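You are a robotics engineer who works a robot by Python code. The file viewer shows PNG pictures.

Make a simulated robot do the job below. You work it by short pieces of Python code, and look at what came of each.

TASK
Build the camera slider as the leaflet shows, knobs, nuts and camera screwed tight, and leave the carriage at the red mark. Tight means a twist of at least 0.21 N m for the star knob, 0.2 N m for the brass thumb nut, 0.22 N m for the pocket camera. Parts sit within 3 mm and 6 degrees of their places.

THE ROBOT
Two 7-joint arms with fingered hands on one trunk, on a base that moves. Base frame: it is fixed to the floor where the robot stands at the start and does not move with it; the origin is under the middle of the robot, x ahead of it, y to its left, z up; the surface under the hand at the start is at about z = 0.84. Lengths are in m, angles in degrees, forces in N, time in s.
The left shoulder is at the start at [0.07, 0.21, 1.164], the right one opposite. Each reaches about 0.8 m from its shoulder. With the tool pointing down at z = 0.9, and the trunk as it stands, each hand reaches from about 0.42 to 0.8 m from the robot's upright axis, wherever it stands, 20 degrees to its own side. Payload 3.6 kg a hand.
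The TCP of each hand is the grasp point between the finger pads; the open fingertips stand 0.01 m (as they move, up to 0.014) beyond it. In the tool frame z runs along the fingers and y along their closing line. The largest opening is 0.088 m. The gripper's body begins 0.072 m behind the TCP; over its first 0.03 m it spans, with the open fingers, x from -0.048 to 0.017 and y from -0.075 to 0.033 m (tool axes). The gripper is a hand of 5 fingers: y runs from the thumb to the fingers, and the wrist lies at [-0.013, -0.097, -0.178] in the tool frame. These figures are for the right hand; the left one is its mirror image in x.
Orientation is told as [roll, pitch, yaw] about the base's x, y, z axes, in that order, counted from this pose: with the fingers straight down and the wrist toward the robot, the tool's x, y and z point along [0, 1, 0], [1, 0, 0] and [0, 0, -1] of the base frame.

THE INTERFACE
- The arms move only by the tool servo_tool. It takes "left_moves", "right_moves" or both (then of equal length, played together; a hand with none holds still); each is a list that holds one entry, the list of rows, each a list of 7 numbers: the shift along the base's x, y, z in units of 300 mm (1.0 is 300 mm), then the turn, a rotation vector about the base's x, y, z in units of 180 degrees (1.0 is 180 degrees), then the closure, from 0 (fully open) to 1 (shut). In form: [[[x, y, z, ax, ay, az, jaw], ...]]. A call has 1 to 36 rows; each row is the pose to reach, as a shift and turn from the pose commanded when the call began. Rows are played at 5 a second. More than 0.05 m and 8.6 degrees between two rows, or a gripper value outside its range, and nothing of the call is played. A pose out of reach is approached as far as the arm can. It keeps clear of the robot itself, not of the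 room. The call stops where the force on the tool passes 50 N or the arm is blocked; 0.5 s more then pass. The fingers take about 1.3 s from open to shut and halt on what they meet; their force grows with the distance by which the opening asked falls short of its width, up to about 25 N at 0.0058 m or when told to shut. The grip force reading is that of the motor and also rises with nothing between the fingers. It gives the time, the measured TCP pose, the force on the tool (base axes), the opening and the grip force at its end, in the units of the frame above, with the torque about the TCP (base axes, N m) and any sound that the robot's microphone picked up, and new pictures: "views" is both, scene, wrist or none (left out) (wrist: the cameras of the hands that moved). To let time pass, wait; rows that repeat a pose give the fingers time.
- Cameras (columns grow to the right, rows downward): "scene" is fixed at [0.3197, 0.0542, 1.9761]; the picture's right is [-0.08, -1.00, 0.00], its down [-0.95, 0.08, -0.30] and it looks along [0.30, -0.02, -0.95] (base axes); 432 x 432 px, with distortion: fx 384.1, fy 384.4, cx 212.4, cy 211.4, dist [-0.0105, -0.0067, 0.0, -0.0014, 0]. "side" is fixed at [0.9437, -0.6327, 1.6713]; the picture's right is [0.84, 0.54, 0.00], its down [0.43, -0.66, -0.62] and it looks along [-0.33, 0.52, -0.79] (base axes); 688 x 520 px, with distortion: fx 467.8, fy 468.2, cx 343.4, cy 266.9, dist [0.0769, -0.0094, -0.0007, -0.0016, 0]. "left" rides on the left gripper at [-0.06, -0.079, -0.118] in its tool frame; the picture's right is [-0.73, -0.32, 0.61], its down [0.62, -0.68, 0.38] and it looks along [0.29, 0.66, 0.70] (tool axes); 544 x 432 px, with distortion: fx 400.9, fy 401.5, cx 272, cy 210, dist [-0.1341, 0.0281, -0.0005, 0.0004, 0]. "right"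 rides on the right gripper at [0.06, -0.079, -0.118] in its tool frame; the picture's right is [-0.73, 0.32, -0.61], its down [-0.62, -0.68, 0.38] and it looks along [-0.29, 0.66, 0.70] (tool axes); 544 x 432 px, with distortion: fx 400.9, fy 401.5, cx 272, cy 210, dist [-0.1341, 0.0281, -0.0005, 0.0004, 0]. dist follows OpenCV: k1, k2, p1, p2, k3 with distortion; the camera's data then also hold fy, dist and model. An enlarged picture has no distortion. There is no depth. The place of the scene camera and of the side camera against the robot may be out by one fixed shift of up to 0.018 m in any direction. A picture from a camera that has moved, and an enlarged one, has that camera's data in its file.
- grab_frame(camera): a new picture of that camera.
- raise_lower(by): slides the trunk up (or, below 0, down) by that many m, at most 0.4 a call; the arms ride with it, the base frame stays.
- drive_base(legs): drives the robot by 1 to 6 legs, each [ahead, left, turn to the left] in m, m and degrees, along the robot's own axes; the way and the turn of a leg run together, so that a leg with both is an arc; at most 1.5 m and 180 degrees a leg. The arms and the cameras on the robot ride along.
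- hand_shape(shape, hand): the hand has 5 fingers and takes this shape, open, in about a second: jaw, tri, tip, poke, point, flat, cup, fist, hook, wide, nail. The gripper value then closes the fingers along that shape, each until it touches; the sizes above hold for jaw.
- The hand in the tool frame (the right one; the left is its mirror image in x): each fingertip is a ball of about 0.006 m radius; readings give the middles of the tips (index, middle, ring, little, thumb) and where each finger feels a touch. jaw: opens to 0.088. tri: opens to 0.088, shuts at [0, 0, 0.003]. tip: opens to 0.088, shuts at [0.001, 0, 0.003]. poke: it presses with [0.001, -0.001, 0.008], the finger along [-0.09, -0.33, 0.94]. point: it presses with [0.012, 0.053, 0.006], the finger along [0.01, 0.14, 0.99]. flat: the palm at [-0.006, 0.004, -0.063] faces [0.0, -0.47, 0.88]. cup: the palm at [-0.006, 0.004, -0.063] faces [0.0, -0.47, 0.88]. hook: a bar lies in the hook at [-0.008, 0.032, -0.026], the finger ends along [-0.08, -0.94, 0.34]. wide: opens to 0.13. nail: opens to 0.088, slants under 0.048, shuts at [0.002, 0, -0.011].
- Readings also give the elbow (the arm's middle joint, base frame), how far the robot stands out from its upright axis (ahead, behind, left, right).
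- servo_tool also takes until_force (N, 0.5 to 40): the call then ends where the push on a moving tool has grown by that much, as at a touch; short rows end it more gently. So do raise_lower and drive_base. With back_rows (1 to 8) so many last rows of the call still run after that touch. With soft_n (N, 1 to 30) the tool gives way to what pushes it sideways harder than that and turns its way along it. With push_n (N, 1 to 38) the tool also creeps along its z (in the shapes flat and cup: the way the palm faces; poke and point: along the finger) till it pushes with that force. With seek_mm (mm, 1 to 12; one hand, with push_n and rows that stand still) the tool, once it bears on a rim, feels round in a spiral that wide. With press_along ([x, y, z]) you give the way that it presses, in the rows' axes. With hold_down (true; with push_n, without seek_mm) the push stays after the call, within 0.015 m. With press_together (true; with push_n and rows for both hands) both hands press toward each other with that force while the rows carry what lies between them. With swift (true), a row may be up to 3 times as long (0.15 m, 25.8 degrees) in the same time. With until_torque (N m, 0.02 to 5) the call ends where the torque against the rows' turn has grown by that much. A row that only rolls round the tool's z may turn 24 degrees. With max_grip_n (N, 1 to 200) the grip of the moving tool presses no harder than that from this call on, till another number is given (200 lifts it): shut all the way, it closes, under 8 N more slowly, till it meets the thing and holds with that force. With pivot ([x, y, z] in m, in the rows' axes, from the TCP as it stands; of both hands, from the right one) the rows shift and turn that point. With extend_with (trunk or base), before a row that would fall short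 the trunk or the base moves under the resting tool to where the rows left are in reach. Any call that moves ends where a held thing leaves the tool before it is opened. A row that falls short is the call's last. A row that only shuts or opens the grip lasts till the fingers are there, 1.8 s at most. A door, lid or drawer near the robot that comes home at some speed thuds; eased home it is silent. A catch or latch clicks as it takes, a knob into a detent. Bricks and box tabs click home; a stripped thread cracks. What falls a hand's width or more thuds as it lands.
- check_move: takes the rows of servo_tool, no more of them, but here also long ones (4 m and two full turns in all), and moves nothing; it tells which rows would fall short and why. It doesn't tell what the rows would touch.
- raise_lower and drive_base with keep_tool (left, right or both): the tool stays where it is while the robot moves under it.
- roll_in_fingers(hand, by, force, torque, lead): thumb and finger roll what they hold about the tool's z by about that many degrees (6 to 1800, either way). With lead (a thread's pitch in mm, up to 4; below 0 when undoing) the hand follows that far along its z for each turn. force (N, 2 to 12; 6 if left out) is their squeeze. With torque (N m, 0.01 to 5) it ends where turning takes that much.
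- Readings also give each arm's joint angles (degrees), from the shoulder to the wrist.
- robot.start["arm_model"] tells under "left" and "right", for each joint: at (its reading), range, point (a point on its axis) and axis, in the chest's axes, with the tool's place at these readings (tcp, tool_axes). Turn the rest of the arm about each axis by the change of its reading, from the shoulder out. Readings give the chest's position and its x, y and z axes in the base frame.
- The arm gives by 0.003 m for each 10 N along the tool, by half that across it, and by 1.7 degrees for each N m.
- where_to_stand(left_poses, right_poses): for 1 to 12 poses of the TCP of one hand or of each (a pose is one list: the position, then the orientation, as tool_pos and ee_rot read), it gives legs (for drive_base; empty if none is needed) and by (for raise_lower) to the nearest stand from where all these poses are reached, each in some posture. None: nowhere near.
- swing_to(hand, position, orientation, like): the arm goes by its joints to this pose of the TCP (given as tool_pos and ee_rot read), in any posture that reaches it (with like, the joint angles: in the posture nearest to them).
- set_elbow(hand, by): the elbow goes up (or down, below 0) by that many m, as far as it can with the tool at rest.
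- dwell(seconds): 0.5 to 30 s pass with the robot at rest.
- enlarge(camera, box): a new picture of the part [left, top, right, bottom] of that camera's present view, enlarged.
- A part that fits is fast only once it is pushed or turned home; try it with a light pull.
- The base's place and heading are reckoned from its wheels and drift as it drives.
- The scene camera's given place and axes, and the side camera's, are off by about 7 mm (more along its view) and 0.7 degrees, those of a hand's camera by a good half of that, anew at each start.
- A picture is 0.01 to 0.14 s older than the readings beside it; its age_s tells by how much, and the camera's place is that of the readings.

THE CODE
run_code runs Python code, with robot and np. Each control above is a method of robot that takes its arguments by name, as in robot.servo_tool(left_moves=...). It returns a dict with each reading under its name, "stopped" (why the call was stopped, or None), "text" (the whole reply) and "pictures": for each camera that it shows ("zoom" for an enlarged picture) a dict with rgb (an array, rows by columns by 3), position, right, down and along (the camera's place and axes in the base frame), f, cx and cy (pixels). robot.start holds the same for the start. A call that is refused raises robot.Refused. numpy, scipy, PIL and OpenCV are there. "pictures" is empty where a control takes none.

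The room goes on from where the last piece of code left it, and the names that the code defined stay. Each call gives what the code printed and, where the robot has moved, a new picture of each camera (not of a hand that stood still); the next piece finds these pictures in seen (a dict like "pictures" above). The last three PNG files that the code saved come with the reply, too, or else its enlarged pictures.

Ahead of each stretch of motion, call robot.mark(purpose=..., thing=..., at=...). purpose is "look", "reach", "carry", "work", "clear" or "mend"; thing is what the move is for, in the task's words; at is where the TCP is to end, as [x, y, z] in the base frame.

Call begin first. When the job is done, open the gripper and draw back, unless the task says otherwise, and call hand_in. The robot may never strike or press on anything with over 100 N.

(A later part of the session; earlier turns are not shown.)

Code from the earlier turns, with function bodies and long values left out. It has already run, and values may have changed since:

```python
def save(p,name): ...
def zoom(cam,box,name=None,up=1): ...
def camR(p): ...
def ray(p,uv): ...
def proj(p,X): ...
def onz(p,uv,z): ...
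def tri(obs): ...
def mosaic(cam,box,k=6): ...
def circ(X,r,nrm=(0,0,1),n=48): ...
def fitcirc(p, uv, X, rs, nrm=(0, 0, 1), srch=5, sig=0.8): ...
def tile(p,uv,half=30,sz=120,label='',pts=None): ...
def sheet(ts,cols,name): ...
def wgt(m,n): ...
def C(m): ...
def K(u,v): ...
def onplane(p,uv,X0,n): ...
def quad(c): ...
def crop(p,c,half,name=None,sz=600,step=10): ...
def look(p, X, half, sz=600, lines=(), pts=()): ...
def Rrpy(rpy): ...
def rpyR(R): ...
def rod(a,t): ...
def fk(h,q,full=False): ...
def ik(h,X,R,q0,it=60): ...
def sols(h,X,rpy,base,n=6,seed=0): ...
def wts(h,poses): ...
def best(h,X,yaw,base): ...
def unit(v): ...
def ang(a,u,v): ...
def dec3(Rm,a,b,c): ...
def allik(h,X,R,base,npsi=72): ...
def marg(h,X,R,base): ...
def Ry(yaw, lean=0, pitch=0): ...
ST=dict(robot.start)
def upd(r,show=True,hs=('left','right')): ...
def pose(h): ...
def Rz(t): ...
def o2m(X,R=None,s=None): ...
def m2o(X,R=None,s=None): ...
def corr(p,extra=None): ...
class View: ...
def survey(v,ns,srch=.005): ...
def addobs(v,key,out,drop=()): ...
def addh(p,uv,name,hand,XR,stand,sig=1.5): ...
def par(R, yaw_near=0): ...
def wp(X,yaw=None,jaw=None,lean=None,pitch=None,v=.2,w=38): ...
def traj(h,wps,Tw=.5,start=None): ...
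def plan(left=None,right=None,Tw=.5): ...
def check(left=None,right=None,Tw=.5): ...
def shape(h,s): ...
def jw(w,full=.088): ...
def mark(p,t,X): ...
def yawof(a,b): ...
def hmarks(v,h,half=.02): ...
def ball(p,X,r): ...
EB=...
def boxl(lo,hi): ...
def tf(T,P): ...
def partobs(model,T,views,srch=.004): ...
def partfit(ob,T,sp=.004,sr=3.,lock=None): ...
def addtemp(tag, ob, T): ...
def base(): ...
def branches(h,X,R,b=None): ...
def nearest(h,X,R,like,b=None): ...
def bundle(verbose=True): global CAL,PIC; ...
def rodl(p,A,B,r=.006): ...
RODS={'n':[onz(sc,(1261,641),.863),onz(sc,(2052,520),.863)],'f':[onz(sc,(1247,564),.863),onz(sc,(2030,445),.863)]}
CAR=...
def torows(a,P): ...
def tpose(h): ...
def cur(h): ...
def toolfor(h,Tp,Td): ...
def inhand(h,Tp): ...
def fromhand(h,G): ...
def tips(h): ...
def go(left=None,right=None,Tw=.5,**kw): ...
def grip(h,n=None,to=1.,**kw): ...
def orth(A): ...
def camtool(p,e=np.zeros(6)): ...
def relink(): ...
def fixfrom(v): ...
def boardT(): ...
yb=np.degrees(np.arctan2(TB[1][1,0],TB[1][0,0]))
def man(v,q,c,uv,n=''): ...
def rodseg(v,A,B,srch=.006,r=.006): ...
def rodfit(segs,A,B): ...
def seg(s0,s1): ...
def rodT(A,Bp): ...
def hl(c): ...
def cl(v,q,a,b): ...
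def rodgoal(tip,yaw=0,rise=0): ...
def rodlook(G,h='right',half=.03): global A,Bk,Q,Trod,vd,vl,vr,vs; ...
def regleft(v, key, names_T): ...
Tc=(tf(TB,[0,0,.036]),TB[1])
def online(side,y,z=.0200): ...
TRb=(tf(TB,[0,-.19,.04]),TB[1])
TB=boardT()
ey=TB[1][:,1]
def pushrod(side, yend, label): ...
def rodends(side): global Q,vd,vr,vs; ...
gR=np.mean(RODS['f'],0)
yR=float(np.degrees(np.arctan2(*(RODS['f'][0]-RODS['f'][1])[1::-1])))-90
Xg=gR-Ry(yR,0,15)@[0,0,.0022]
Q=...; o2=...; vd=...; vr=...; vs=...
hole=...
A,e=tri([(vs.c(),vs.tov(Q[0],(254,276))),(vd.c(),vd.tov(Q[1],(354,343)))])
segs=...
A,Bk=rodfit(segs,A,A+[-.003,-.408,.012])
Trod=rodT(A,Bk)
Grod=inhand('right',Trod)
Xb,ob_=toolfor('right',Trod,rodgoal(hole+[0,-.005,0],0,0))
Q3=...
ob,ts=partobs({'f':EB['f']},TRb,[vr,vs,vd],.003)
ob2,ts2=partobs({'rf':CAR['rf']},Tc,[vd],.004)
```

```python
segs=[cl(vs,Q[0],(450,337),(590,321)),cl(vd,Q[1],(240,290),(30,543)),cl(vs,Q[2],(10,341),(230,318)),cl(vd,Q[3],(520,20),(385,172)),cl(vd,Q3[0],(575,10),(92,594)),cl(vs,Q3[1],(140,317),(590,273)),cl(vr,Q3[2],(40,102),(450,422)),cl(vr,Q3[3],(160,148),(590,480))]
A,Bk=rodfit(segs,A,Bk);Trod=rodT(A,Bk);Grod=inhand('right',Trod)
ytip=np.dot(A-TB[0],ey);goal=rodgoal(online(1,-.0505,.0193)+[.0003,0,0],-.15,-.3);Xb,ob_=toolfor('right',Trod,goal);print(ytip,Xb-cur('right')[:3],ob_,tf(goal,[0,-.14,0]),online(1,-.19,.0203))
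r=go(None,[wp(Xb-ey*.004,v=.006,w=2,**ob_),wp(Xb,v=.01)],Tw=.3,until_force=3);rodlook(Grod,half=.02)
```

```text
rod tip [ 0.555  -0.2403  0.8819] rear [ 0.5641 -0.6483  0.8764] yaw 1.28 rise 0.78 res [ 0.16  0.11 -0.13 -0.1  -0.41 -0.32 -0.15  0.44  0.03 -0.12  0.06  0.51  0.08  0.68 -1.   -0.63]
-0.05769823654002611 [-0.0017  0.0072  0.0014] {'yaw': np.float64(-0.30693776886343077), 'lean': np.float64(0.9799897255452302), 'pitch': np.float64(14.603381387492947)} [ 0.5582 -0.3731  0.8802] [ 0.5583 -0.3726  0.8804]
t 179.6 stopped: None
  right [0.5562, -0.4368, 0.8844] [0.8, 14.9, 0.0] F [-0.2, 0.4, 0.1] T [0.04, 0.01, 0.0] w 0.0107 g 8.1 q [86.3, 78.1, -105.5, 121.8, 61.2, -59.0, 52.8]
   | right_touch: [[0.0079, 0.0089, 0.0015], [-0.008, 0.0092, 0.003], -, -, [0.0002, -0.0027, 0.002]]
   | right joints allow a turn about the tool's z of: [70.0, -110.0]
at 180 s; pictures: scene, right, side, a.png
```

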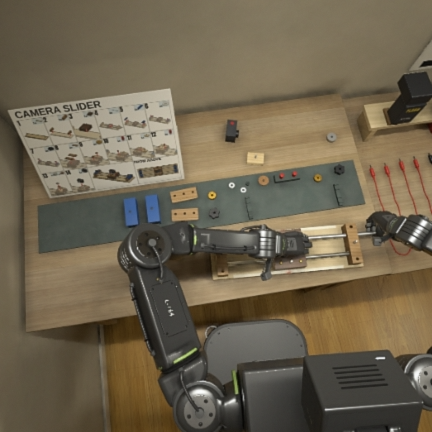

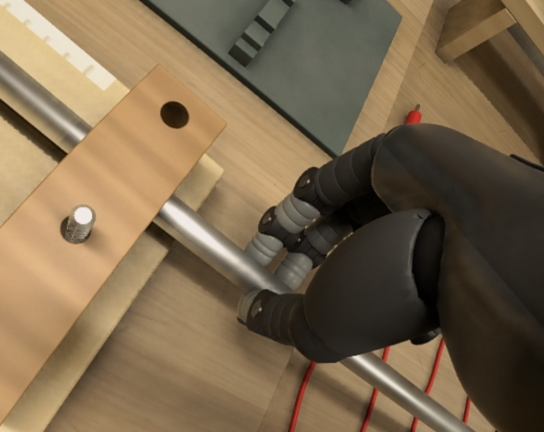

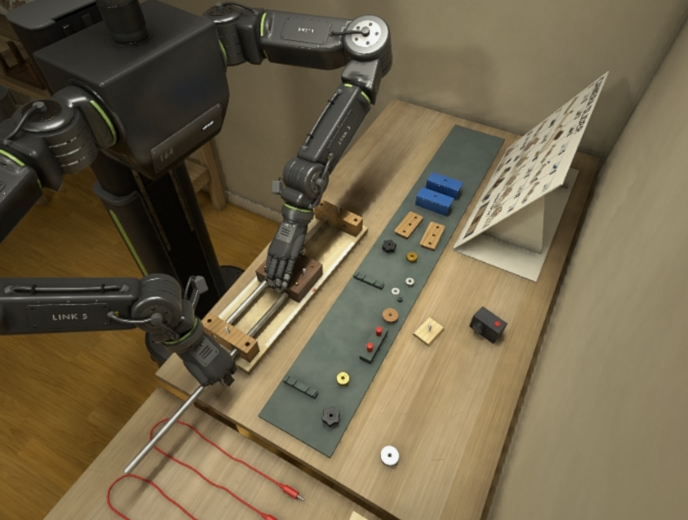

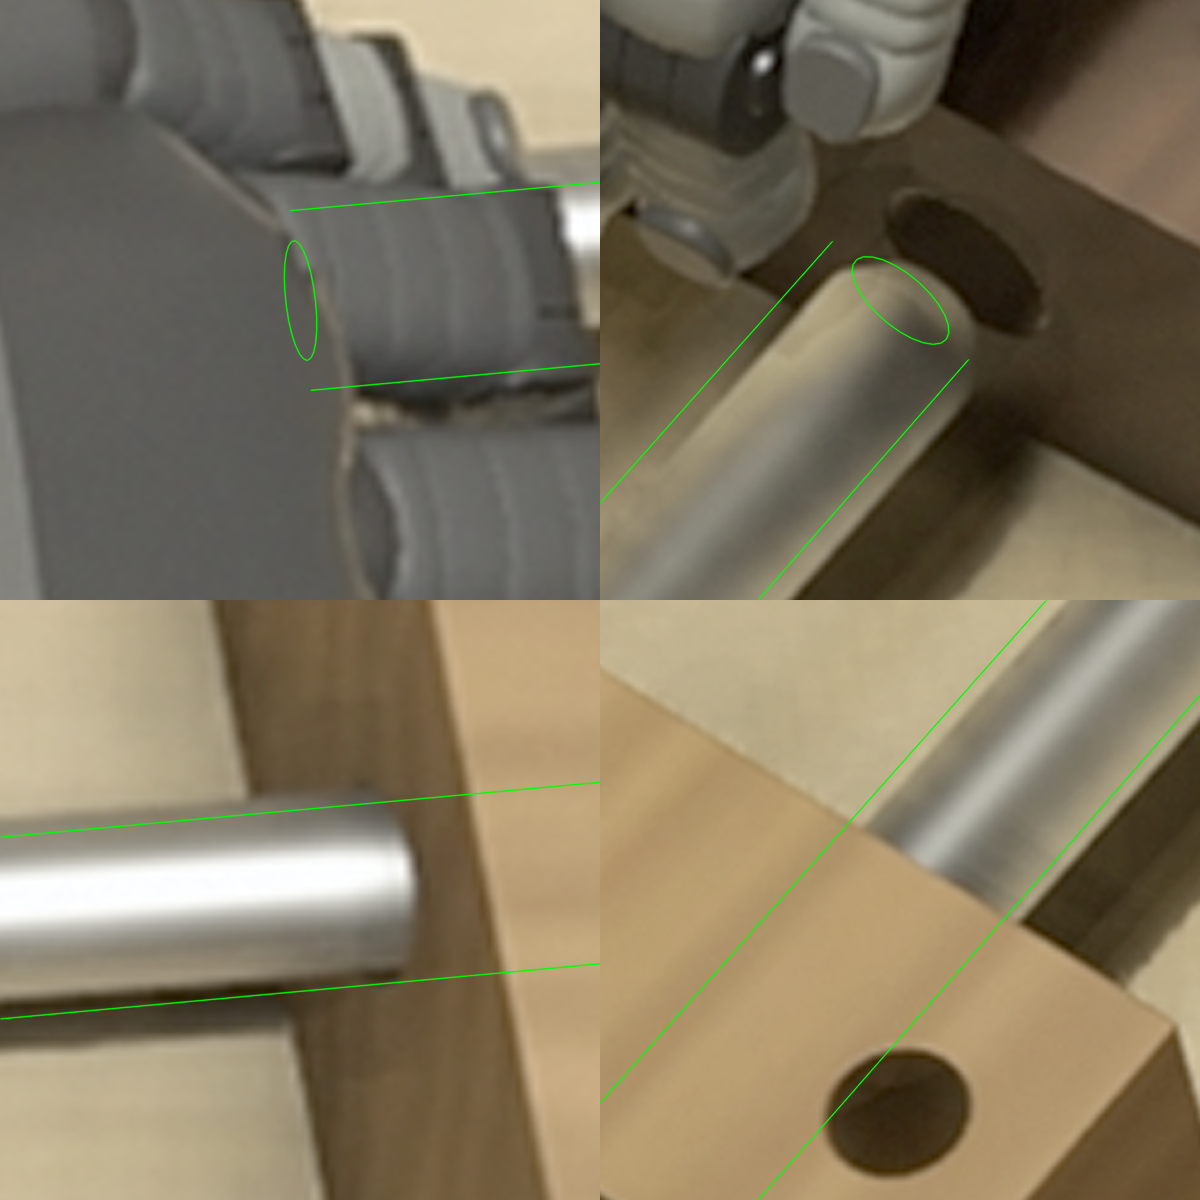

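```python
print('pred',A)
Q3=[vs.look(tf(Trod,[0,-.04,0]),.02,600,lines=rodl(vs.c(),A,Bk)),vd.look(tf(Trod,[0,-.33,0]),.06,600,lines=rodl(vd.c(),A,Bk))];sheet([q['rgb'] for q in Q3],2,'a.png')
```

```text
pred [ 0.5573 -0.2323  0.8789]
at 180 s; pictures: a.png
```

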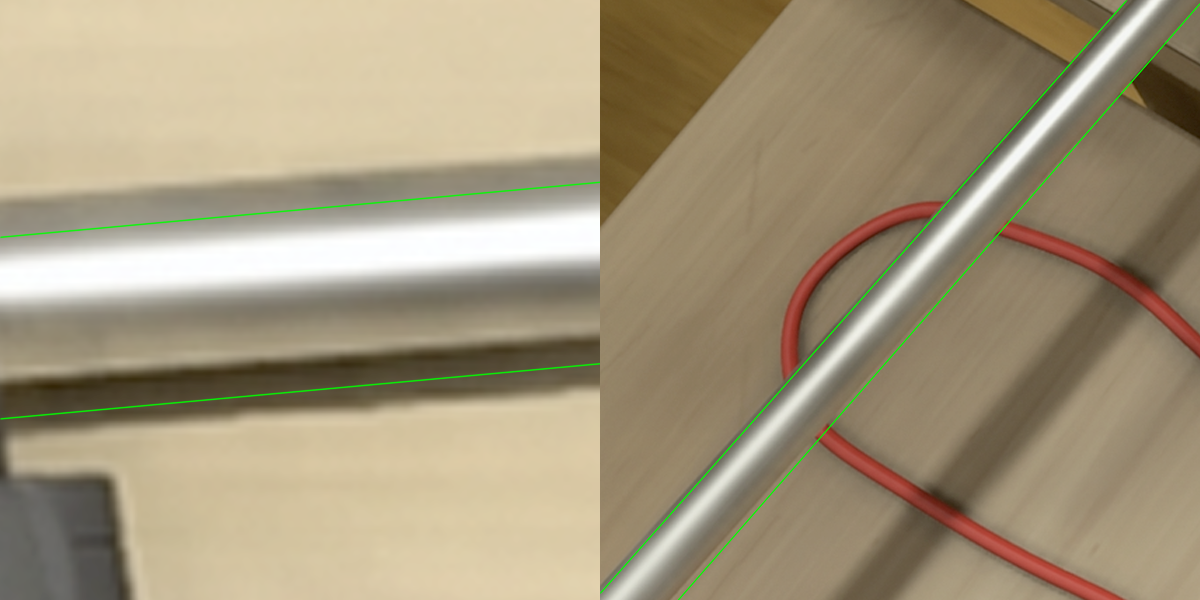

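```python
c=cur('right');Xe=c[:3]+ey*.026+[.0002,0,0]
r=go(None,[wp(c[:3]+ey*.01+[.0001,0,.0002],v=.008),wp(Xe,v=.015)],Tw=.3,until_force=4);rodlook(Grod,half=.025)
```

```text
t 182.7 stopped: None
  right [0.5556, -0.4122, 0.8845] [0.8, 14.9, 0.0] F [0.2, 0.1, -0.2] T [0.0, 0.02, 0.01] w 0.0106 g 7.9 q [85.5, 74.8, -104.7, 123.7, 59.2, -61.3, 58.2]
   | right_touch: [[0.0077, 0.0085, 0.0026], [-0.0083, 0.0081, 0.0035], -, -, [0.0003, -0.0032, 0.0022]]
   | right joints allow a turn about the tool's z of: [80.0, -120.0]
at 183 s; pictures: scene, right, side, a.png
```

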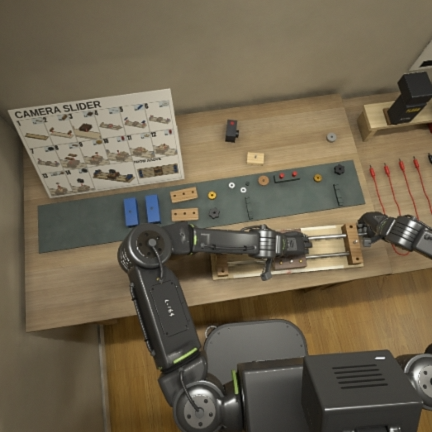

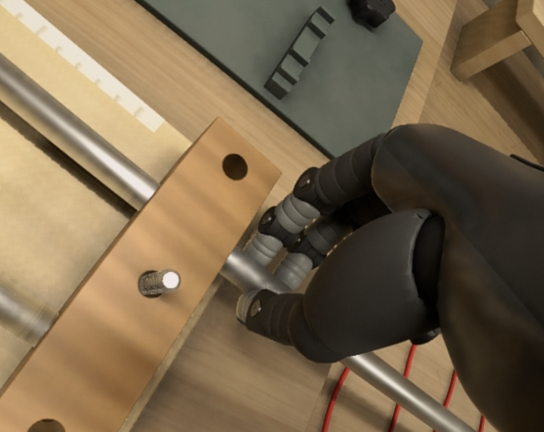

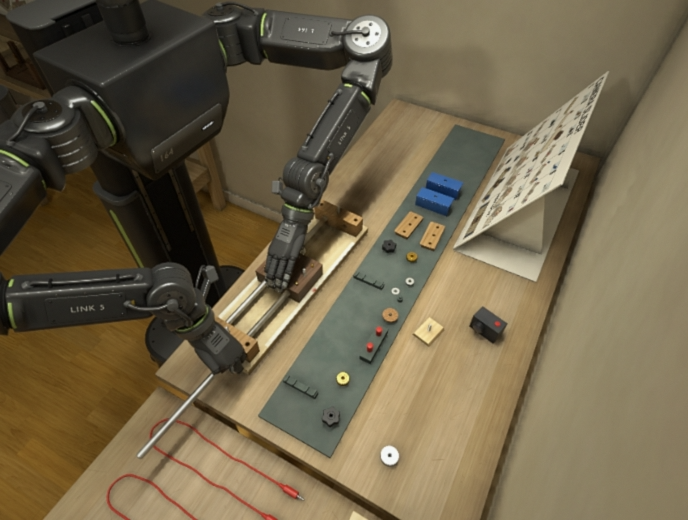

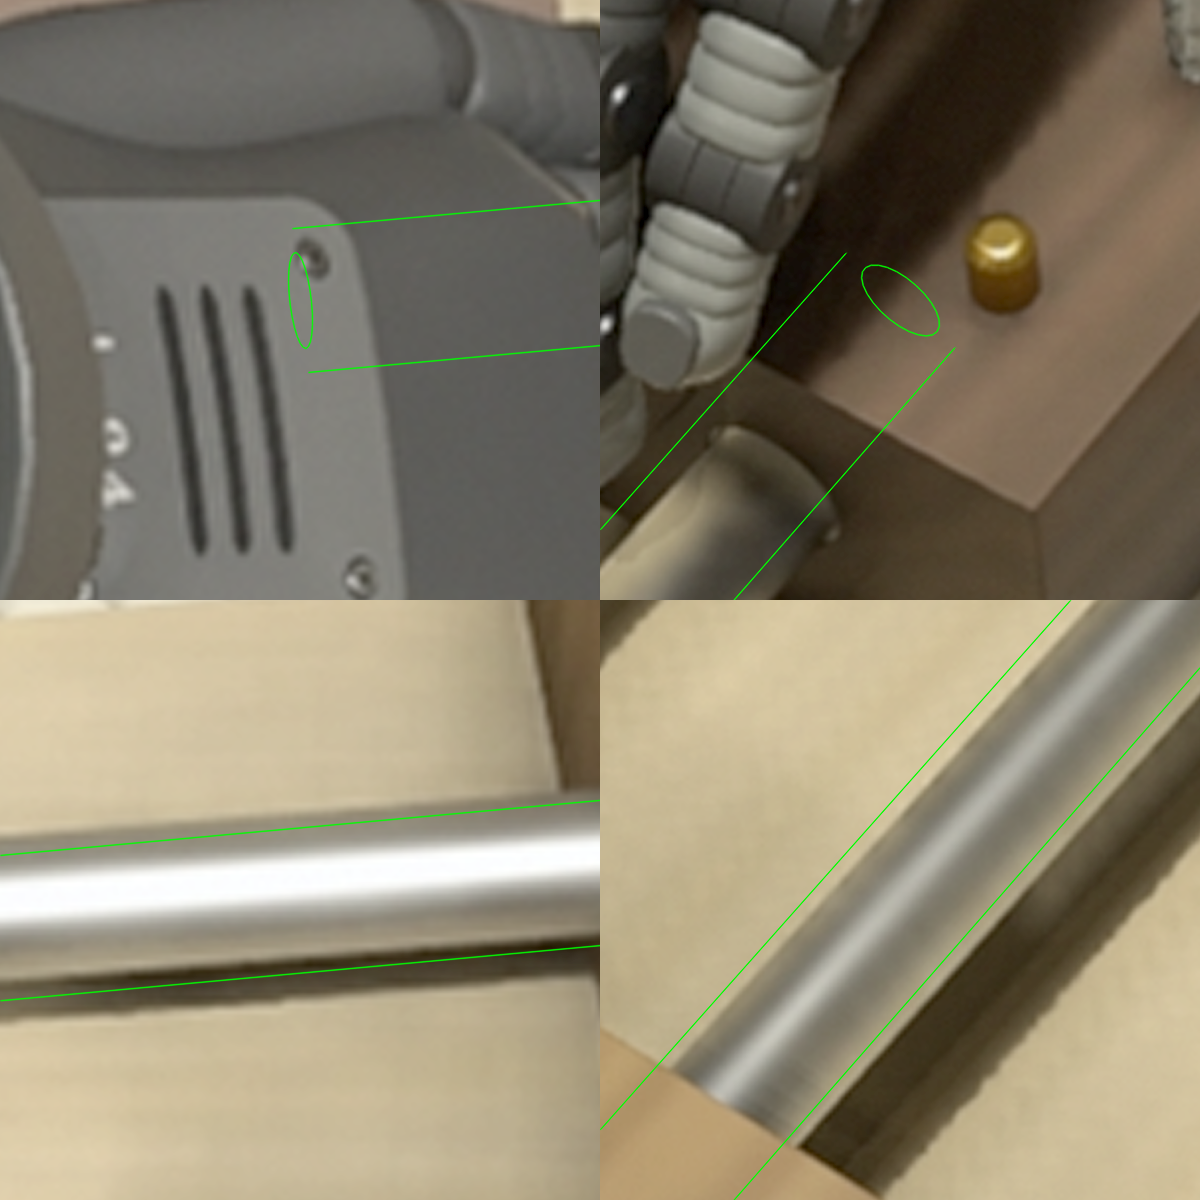

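```python
def pushrod(side,yend,label):
    o=dict(yaw=yb,lean=25,pitch=15);Rp=Ry(yb,25,15);tip=np.array([.0067,.017,.003]);c=cur('right')
    at=lambda y: online(side,y-.006,.0202)+[-.0005,0,0]-Rp@tip
    back=online(side,yend-.024,.0235)
    pr=[wp(c[:3],jaw=jw(.028)),wp(back,lean=15,v=.13,w=25),wp(at(yend-.009),jaw=jw(.022),v=.04,w=25,**o),wp(at(yend-.005),v=.03)]
    mark('reach','end of the '+label,at(yend));go(None,pr,Tw=.3);return at
at=pushrod(1,-.432,'second rod')
vr,vd=View('right'),View('side');E=online(1,-.432)
Q=[v.look(E,.03,600,lines=rodl(v.c(),E+ey*.04,E)+[ball(v.c(),tips('right')[0],.006)]) for v in(vr,vd)];sheet([q['rgb'] for q in Q],2,'a.png')
```

```text
t 187.1 stopped: None
  right [0.5405, -0.6322, 0.8854] [25.4, 14.9, -0.2] F [0.1, 0.3, 0.5] T [0.0, 0.0, 0.02] w 0.0232 g 0.0 q [78.3, 90.5, -100.6, 81.2, 124.9, -51.2, -14.9]
   | right joints allow a turn about the tool's z of: [70.0, -40.0]
at 187 s; pictures: scene, right, side, a.png
```

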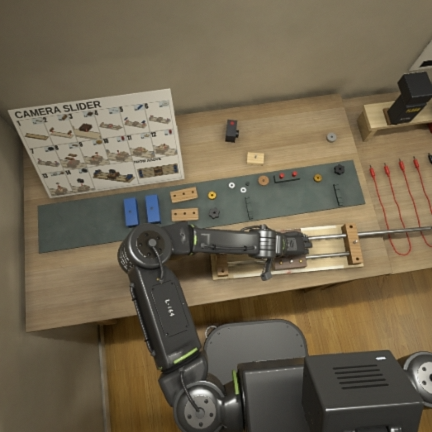

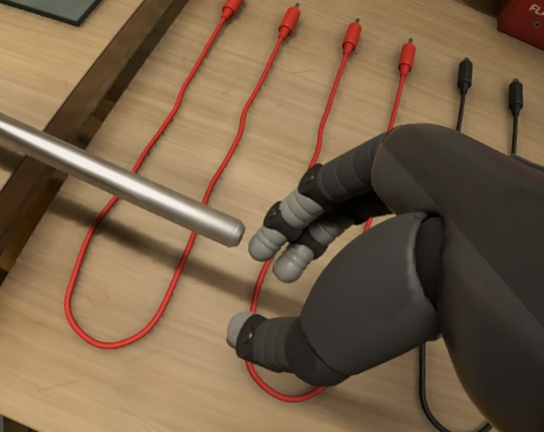

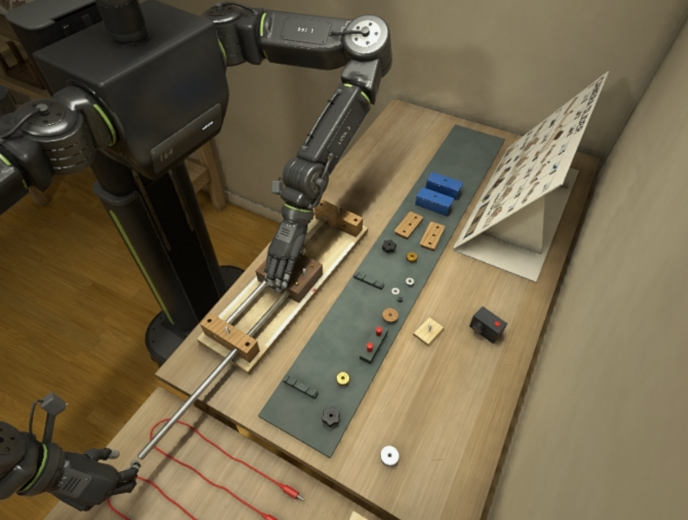

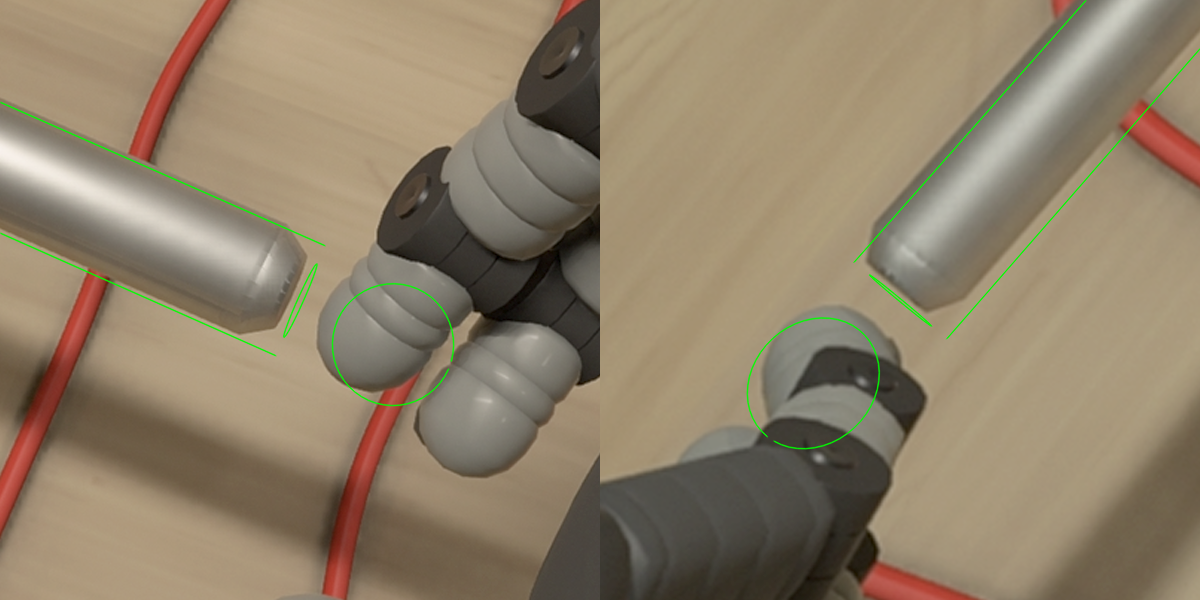

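```python
c=cur('right');Xe=c[:3]+ey*.196
mark('work','second rod',Xe+ey*.034)
r=go(None,[wp(c[:3]+ey*.006,v=.015),wp(Xe,v=.03)],Tw=.4,until_force=5)
if not r['stopped']:
    grip('left',9);cl_=cur('left');go([wp(cl_[:3]+[0,0,.0036],v=.006)],Tw=.3,hold=2)
vd,vs,vr=View('side'),View('scene'),View('right');A=online(1,.17);Bk=A-ey*.408
Q=[v.look(online(1,.16),.025,500,lines=rodl(v.c(),A,Bk)+[circ(online(1,.1755,.0203),.0066,(0,1,0))]) for v in(vs,vd)]+[vr.look(Bk,.025,500,lines=rodl(vr.c(),Bk+ey*.03,Bk))];sheet([q['rgb'] for q in Q],3,'a.png')
```

```text
t 195.9 stopped: None
  right [0.5412, -0.4371, 0.8843] [25.4, 15.0, -0.2] F [0.0, -0.2, -0.2] T [0.01, 0.02, 0.02] w 0.0234 g 0.0 q [73.6, 87.5, -96.4, 117.0, 86.1, -39.2, 38.4]
   | right joints allow a turn about the tool's z of: [110.0, -100.0]
t 196.9 stopped: None
  left [0.525, -0.1833, 0.8886] [5.9, -0.2, -89.4] F [0.1, 0.9, 2.7] T [0.04, 0.04, -0.01] w 0.0899 g 9.0 q [96.2, 22.1, -118.4, 113.8, 70.8, -27.3, 10.4]
   | left_mean force: [-0.22, -0.6, 1.87]
   | left_touch: [[-0.006, 0.0447, -0.0101], [0.0093, 0.045, 0.0027], [0.0232, 0.045, 0.0005], -, [-0.0016, -0.0445, -0.0098]]
   | right_mean force: [0.22, -0.21, -0.23]
   | left joints allow a turn about the tool's z of: [0.0, -60.0]
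   tips [[-0.0054, 0.0508, 0.0007], [0.0089, 0.0487, 0.0032], [0.0222, 0.049, 0.0007], [0.0357, 0.0455, -0.0145], [-0.0001, -0.0517, -0.0006]]
t 198.7 stopped: None
  left [0.5265, -0.1836, 0.8916] [5.9, -0.2, -89.4] F [-1.0, -1.8, 1.7] T [0.01, 0.07, -0.03] w 0.0874 g 9.2 q [96.6, 22.1, -118.3, 113.8, 71.7, -27.4, 10.0]
   | left_mean force: [-1.1, -0.55, -0.36]
   | left_touch: [[-0.0061, 0.0444, -0.0071], [0.0088, 0.0441, 0.0035], [0.0231, 0.0439, -0.0003], -, [0.0002, -0.0461, -0.0055]]
   | right_mean force: [-0.07, 0.02, 0.19]
   | left joints allow a turn about the tool's z of: [0.0, -60.0]
at 199 s; pictures: scene, right, left, side, a.png
```

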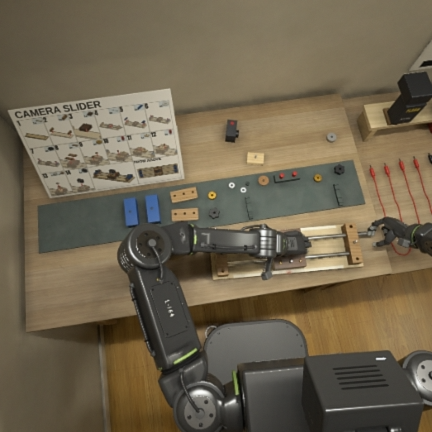

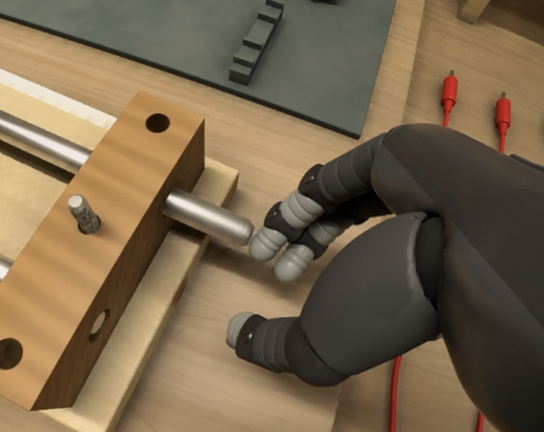

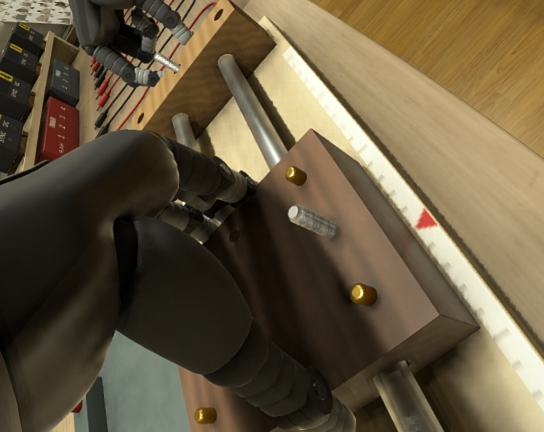

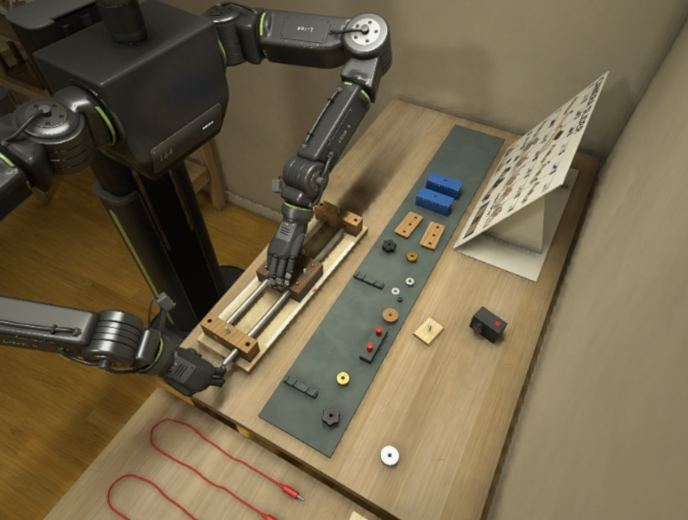

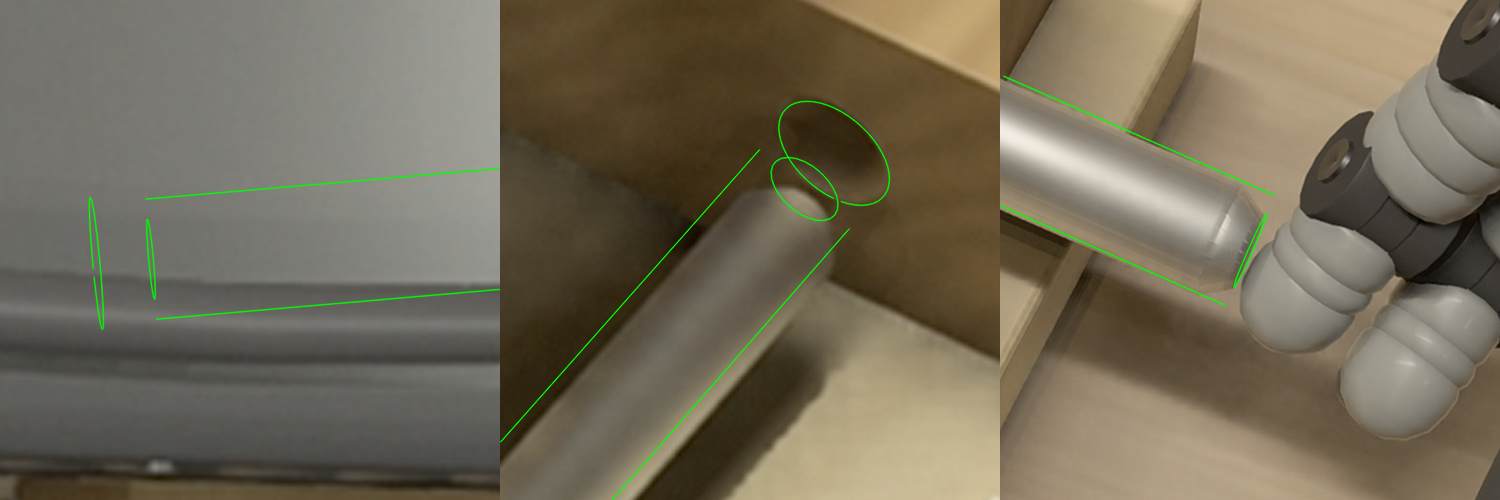

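```python
cl_=cur('left');go([wp(cl_[:3]+[0,0,.0024],v=.006)],Tw=.3,hold=2,max_grip_n=11)
vd=View('side')
Q=[vd.look(online(1,.165),.02,600,lines=rodl(vd.c(),A,Bk)+[circ(online(1,.1755,.0203),.0066,(0,1,0))])];sheet([q['rgb'] for q in Q],1,'a.png')
```

```text
t 200.0 stopped: None
  left [0.5261, -0.1826, 0.8914] [5.9, -0.2, -89.4] F [-1.1, -0.7, -2.6] T [-0.03, 0.0, -0.06] w 0.0827 g 11.0 q [96.7, 22.1, -118.2, 114.0, 71.7, -27.5, 10.0]
   | left_mean force: [-0.72, -0.49, -2.3]
   | left_touch: [[-0.0061, 0.0448, -0.0058], [0.0089, 0.0444, 0.0043], [0.0234, 0.0453, 0.0005], -, [0.0002, -0.045, -0.0076]]
   | right_mean force: [-0.44, -0.46, -0.29]
   | left joints allow a turn about the tool's z of: [0.0, -140.0]
at 200 s; pictures: scene, left, side, a.png
```

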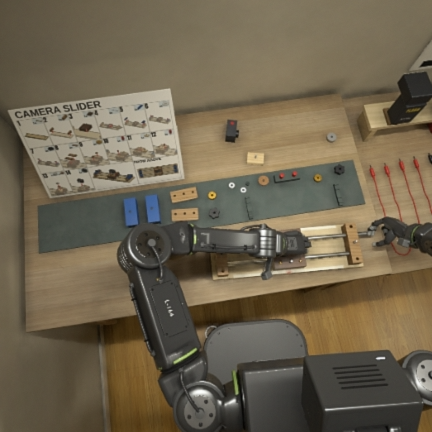

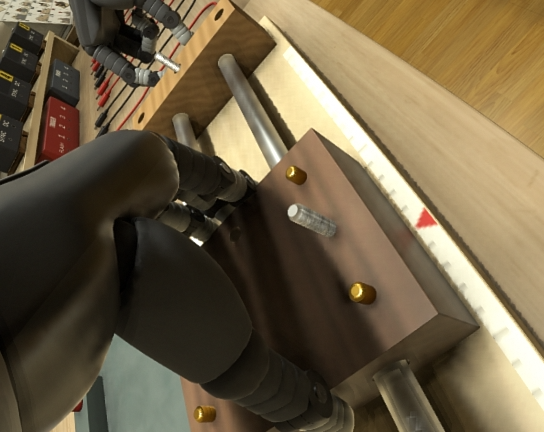

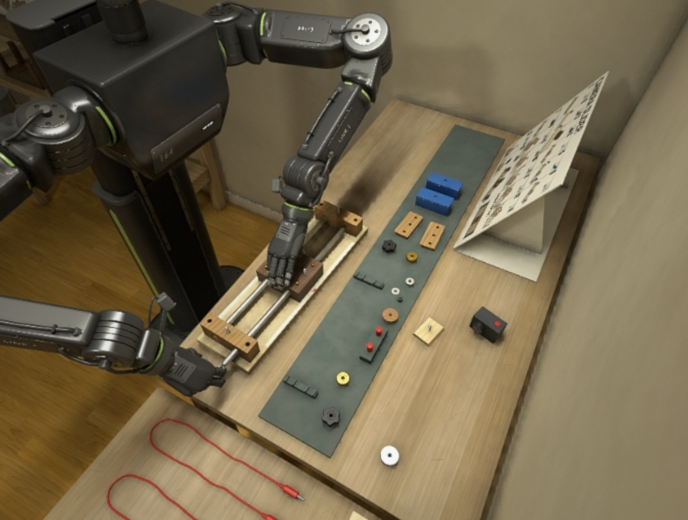

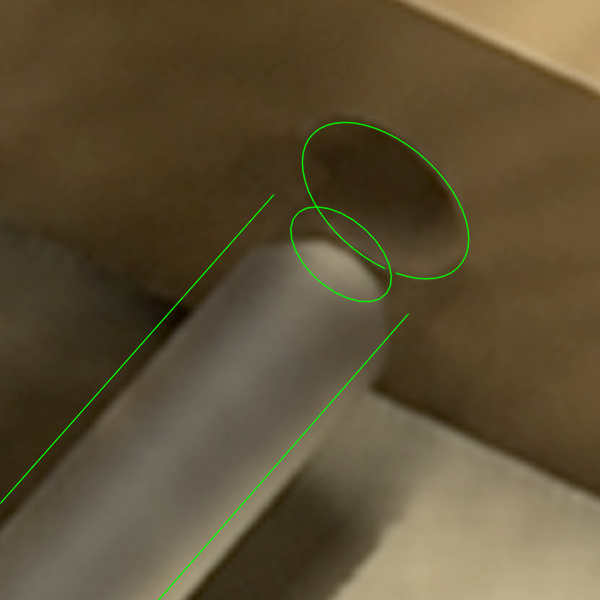

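```python
cl_=cur('left');go([wp(cl_[:3]+[0,0,.0016],lean=7,v=.005,w=3)],Tw=.3,hold=1)
vd=View('side')
Q0=vd.look(online(1,.165),.02,600,lines=rodl(vd.c(),A,Bk)+[circ(online(1,.1755,.0203),.0066,(0,1,0))]);save(Q0,'b.png')
c=cur('right');Xe=c[:3]+ey*.0335+[.0008,0,.0003]
mark('work','second rod',Xe)
r=go(None,[wp(c[:3]+ey*.012+[.0005,0,.0003],v=.008),wp(Xe,v=.018)],Tw=.3,until_force=5)
rodends(1)
```

```text
t 201.2 stopped: None
  left [0.5264, -0.183, 0.8949] [6.9, -0.3, -89.6] F [-0.7, -0.2, -1.8] T [0.03, 0.03, -0.06] w 0.0883 g 10.9 q [96.9, 22.4, -117.8, 114.7, 70.1, -28.0, 11.1]
   | left_touch: [[-0.0058, 0.0444, -0.0027], [0.0095, 0.0436, 0.0037], [0.0232, 0.0437, -0.0006], -, [0.0, -0.0466, -0.0033]]
   | left joints allow a turn about the tool's z of: [0.0, -60.0]
t 203.6 stopped: stopped in row 9 (right hand): the force on the tool changed by as much as was asked; the commanded pose now lies on the row's line, as far along as the tool got
  right [0.5422, -0.4281, 0.8837] [25.3, 15.0, -0.3] F [0.4, -3.1, 0.0] T [-0.02, 0.01, -0.03] w 0.022 g 0.1 q [73.4, 86.8, -96.0, 118.1, 83.9, -39.5, 41.4]
   | left_touch: [[-0.0058, 0.0457, -0.0036], [0.0095, 0.0449, 0.0042], [0.023, 0.0451, 0.0007], -, [0.0, -0.0451, -0.0023]]
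   | right_touch: [[0.011, 0.0179, 0.0067], -, -, -, -]
   | right joints allow a turn about the tool's z of: [110.0, -100.0]
   | stopped in row 9 (right hand): the force on the tool changed by as much as was asked; the commanded pose now lies on the row's line, as far along as the tool got
at 204 s; pictures: scene, right, left, side, b.png, a.png
```

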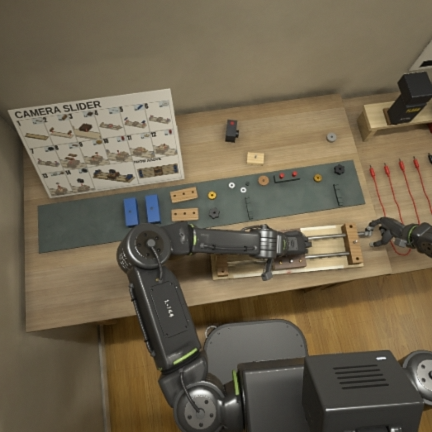

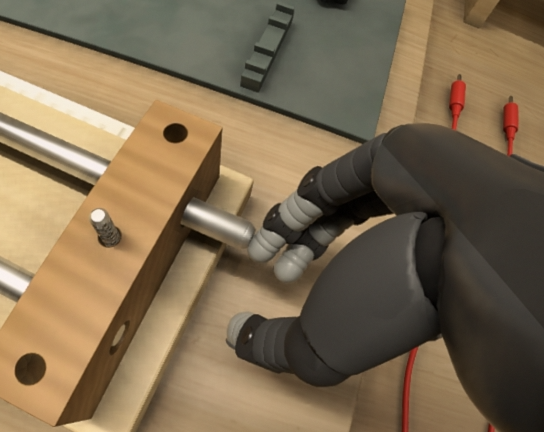

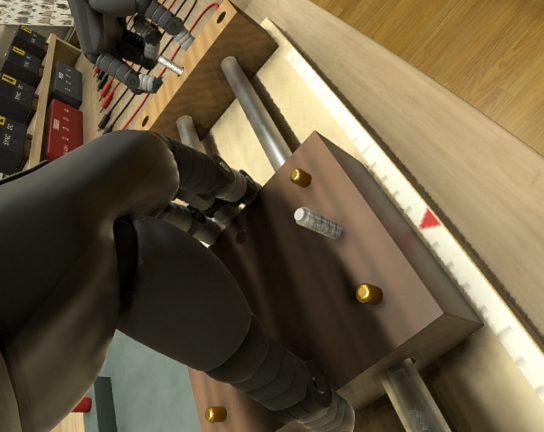

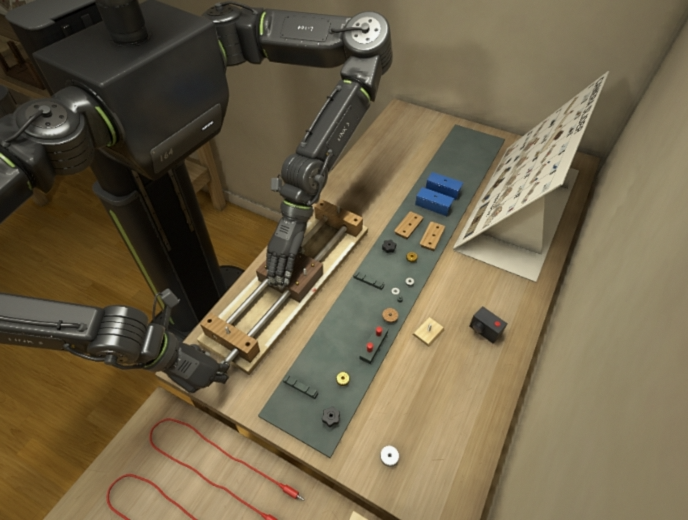

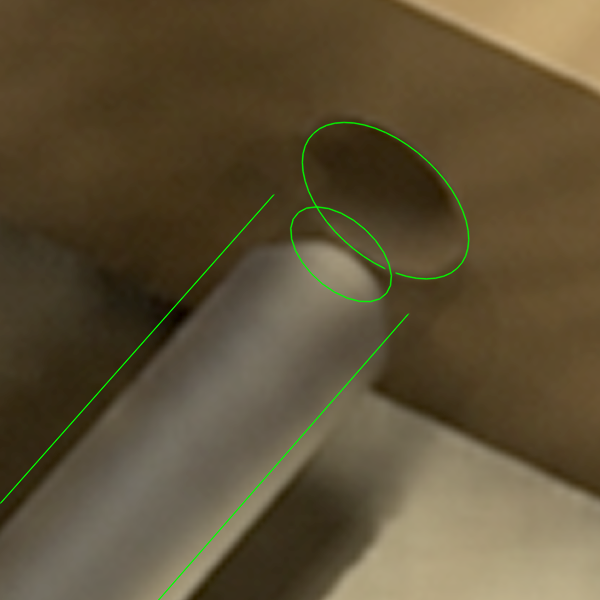

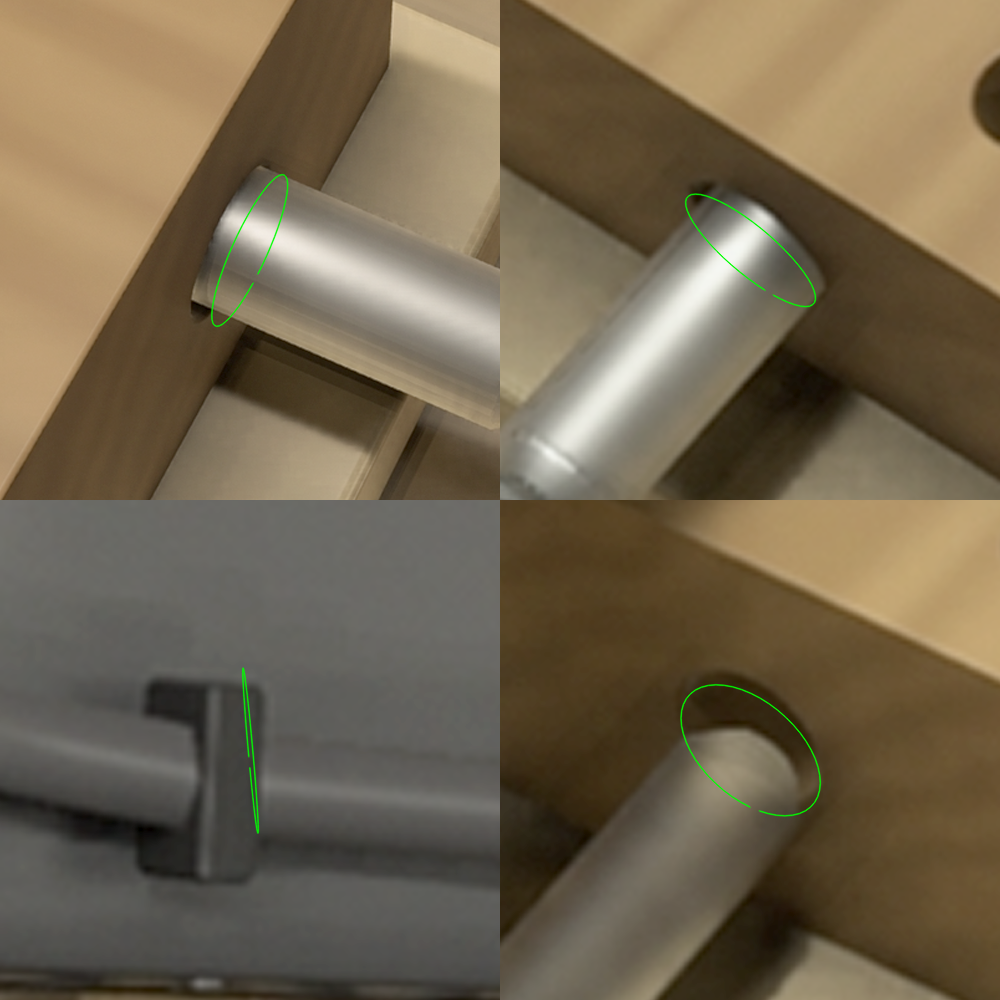

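```python
cl_=cur('left');c=cur('right')
mark('mend','carriage',[.5248,TB[0][1],.884])
go([wp(cl_[:3],jaw=jw(.102,.13)),wp(np.r_[.5248,TB[0][1]-.0005,.8835],-90.5,lean=8,pitch=0,v=.02,w=10)],[wp(c[:3]-ey*.0025,v=.006)],Tw=.3,until_force=4)
grip('left',16);cl_=cur('left');go([wp(cl_[:3]+[0,0,.0045],lean=8.7,v=.006)],Tw=.3,hold=2)
vd=View('side');A=online(1,.175);Bk=A-ey*.408
Q0=vd.look(online(1,.165),.02,600,lines=rodl(vd.c(),A,Bk)+[circ(online(1,.1755,.0203),.0066,(0,1,0))]);save(Q0,'b.png')
```

```text
t 206.8 stopped: None
  left [0.5255, -0.1828, 0.8841] [7.7, -0.1, -90.5] F [-0.8, 0.4, -0.5] T [-0.04, 0.0, 0.0] w 0.1017 g 0.1 q [95.1, 22.4, -118.1, 114.5, 66.7, -27.9, 11.6]
  right [0.5433, -0.4291, 0.8838] [25.3, 15.0, -0.1] F [0.3, 0.0, -0.1] T [0.02, -0.03, -0.01] w 0.0227 g 0.0 q [73.3, 86.9, -96.0, 117.9, 84.4, -39.4, 40.7]
   | left joints allow a turn about the tool's z of: [0.0, -60.0]
   | right joints allow a turn about the tool's z of: [110.0, -100.0]
t 207.8 stopped: None
  left [0.525, -0.1824, 0.8851] [7.7, -0.1, -90.5] F [0.2, 0.0, 2.2] T [0.05, 0.02, -0.04] w 0.0923 g 15.8 q [95.2, 22.4, -118.2, 114.5, 67.0, -27.9, 11.4]
   | left_mean force: [0.31, -0.24, 0.88]
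   | left_touch: [[-0.0058, 0.0465, -0.0139], [0.0083, 0.0444, 0.0039], [0.0232, 0.0446, -0.0005], -, [-0.0005, -0.0447, -0.0134]]
   | right_mean force: [0.22, -0.17, -0.2]
   | left joints allow a turn about the tool's z of: [0.0, -60.0]
   tips [[-0.0047, 0.0529, 0.0004], [0.0088, 0.0504, 0.0037], [0.0231, 0.0489, -0.0003], [0.0361, 0.0452, -0.0139], [0.0005, -0.0512, 0.0018]]
t 209.8 stopped: None
  left [0.5261, -0.1823, 0.8885] [8.6, -0.2, -90.7] F [-0.6, -0.3, -3.5] T [0.05, 0.04, -0.01] w 0.0849 g 16.2 q [95.3, 22.7, -117.7, 115.3, 65.3, -28.6, 12.4]
   | left_mean force: [-0.32, -0.05, -3.15]
   | left_touch: [[-0.006, 0.0454, -0.0134], [0.0094, 0.0457, 0.0035], [0.0237, 0.0452, 0.0006], -, [-0.0005, -0.0438, -0.0107]]
   | right_mean force: [0.06, 0.21, -0.16]
   | left joints allow a turn about the tool's z of: [0.0, -60.0]
at 210 s; pictures: scene, left, side, b.png
```

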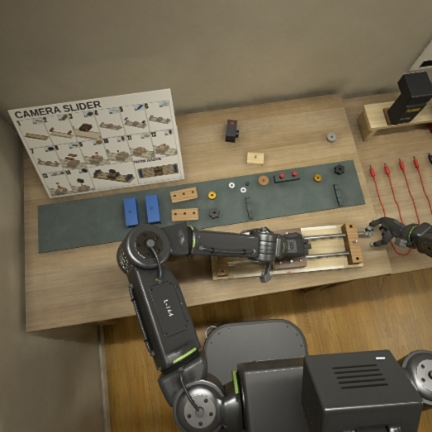

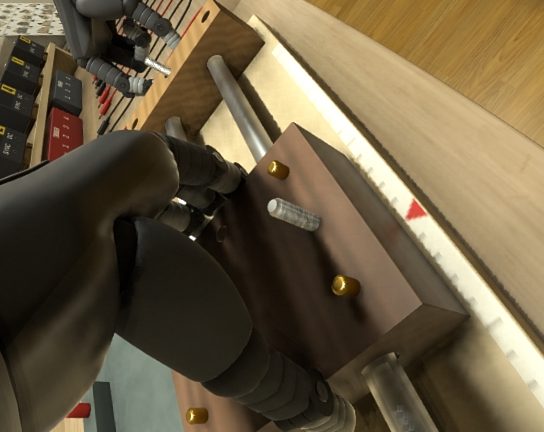

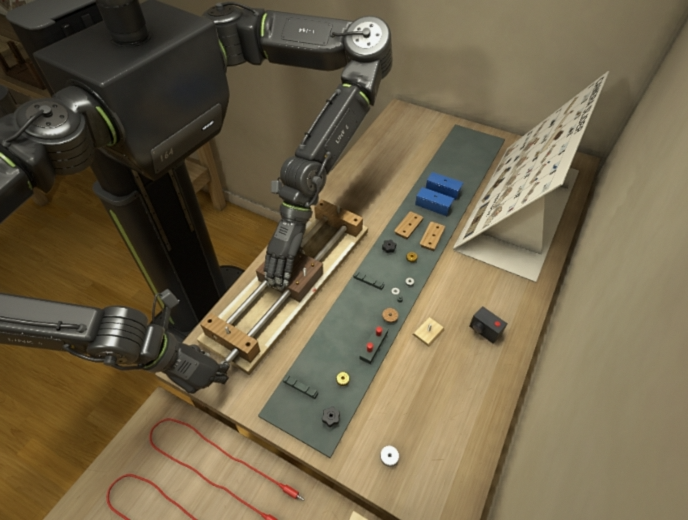

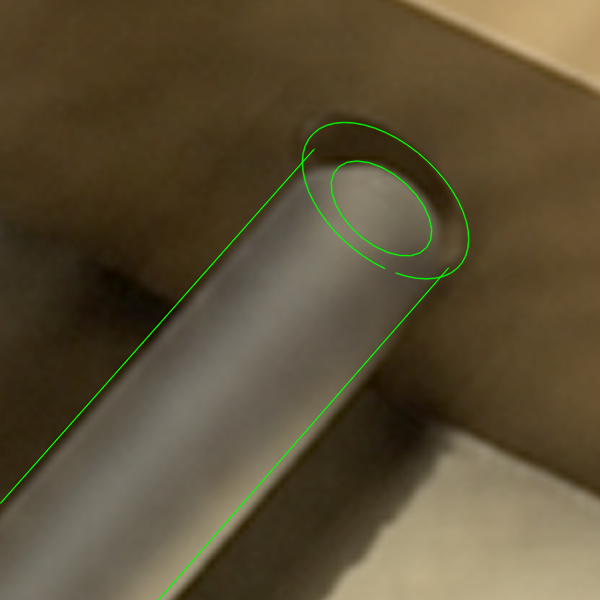

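```python
c=cur('right');Xe=np.r_[c[0]+.0006,-.4004,c[2]+.0003];print(Xe-c[:3])
mark('work','second rod',Xe)
r=go(None,[wp(c[:3]+ey*.008+[.0004,0,.0003],v=.008),wp(Xe,v=.018)],Tw=.3,until_force=5)
rodends(1)
```

```text
[0.0006 0.029  0.0003]
t 212.8 stopped: None
  right [0.5428, -0.401, 0.884] [25.3, 14.9, -0.1] F [-0.6, 0.2, -0.5] T [-0.02, -0.03, 0.02] w 0.0228 g 0.1 q [72.9, 84.3, -95.5, 120.9, 77.9, -40.2, 49.4]
   | left_touch: [[-0.0058, 0.0474, -0.0121], [0.009, 0.0457, 0.0027], [0.0235, 0.0464, -0.0008], -, [-0.0009, -0.0425, -0.0121]]
   | right joints allow a turn about the tool's z of: [120.0, -100.0]
at 213 s; pictures: scene, right, side, a.png
```

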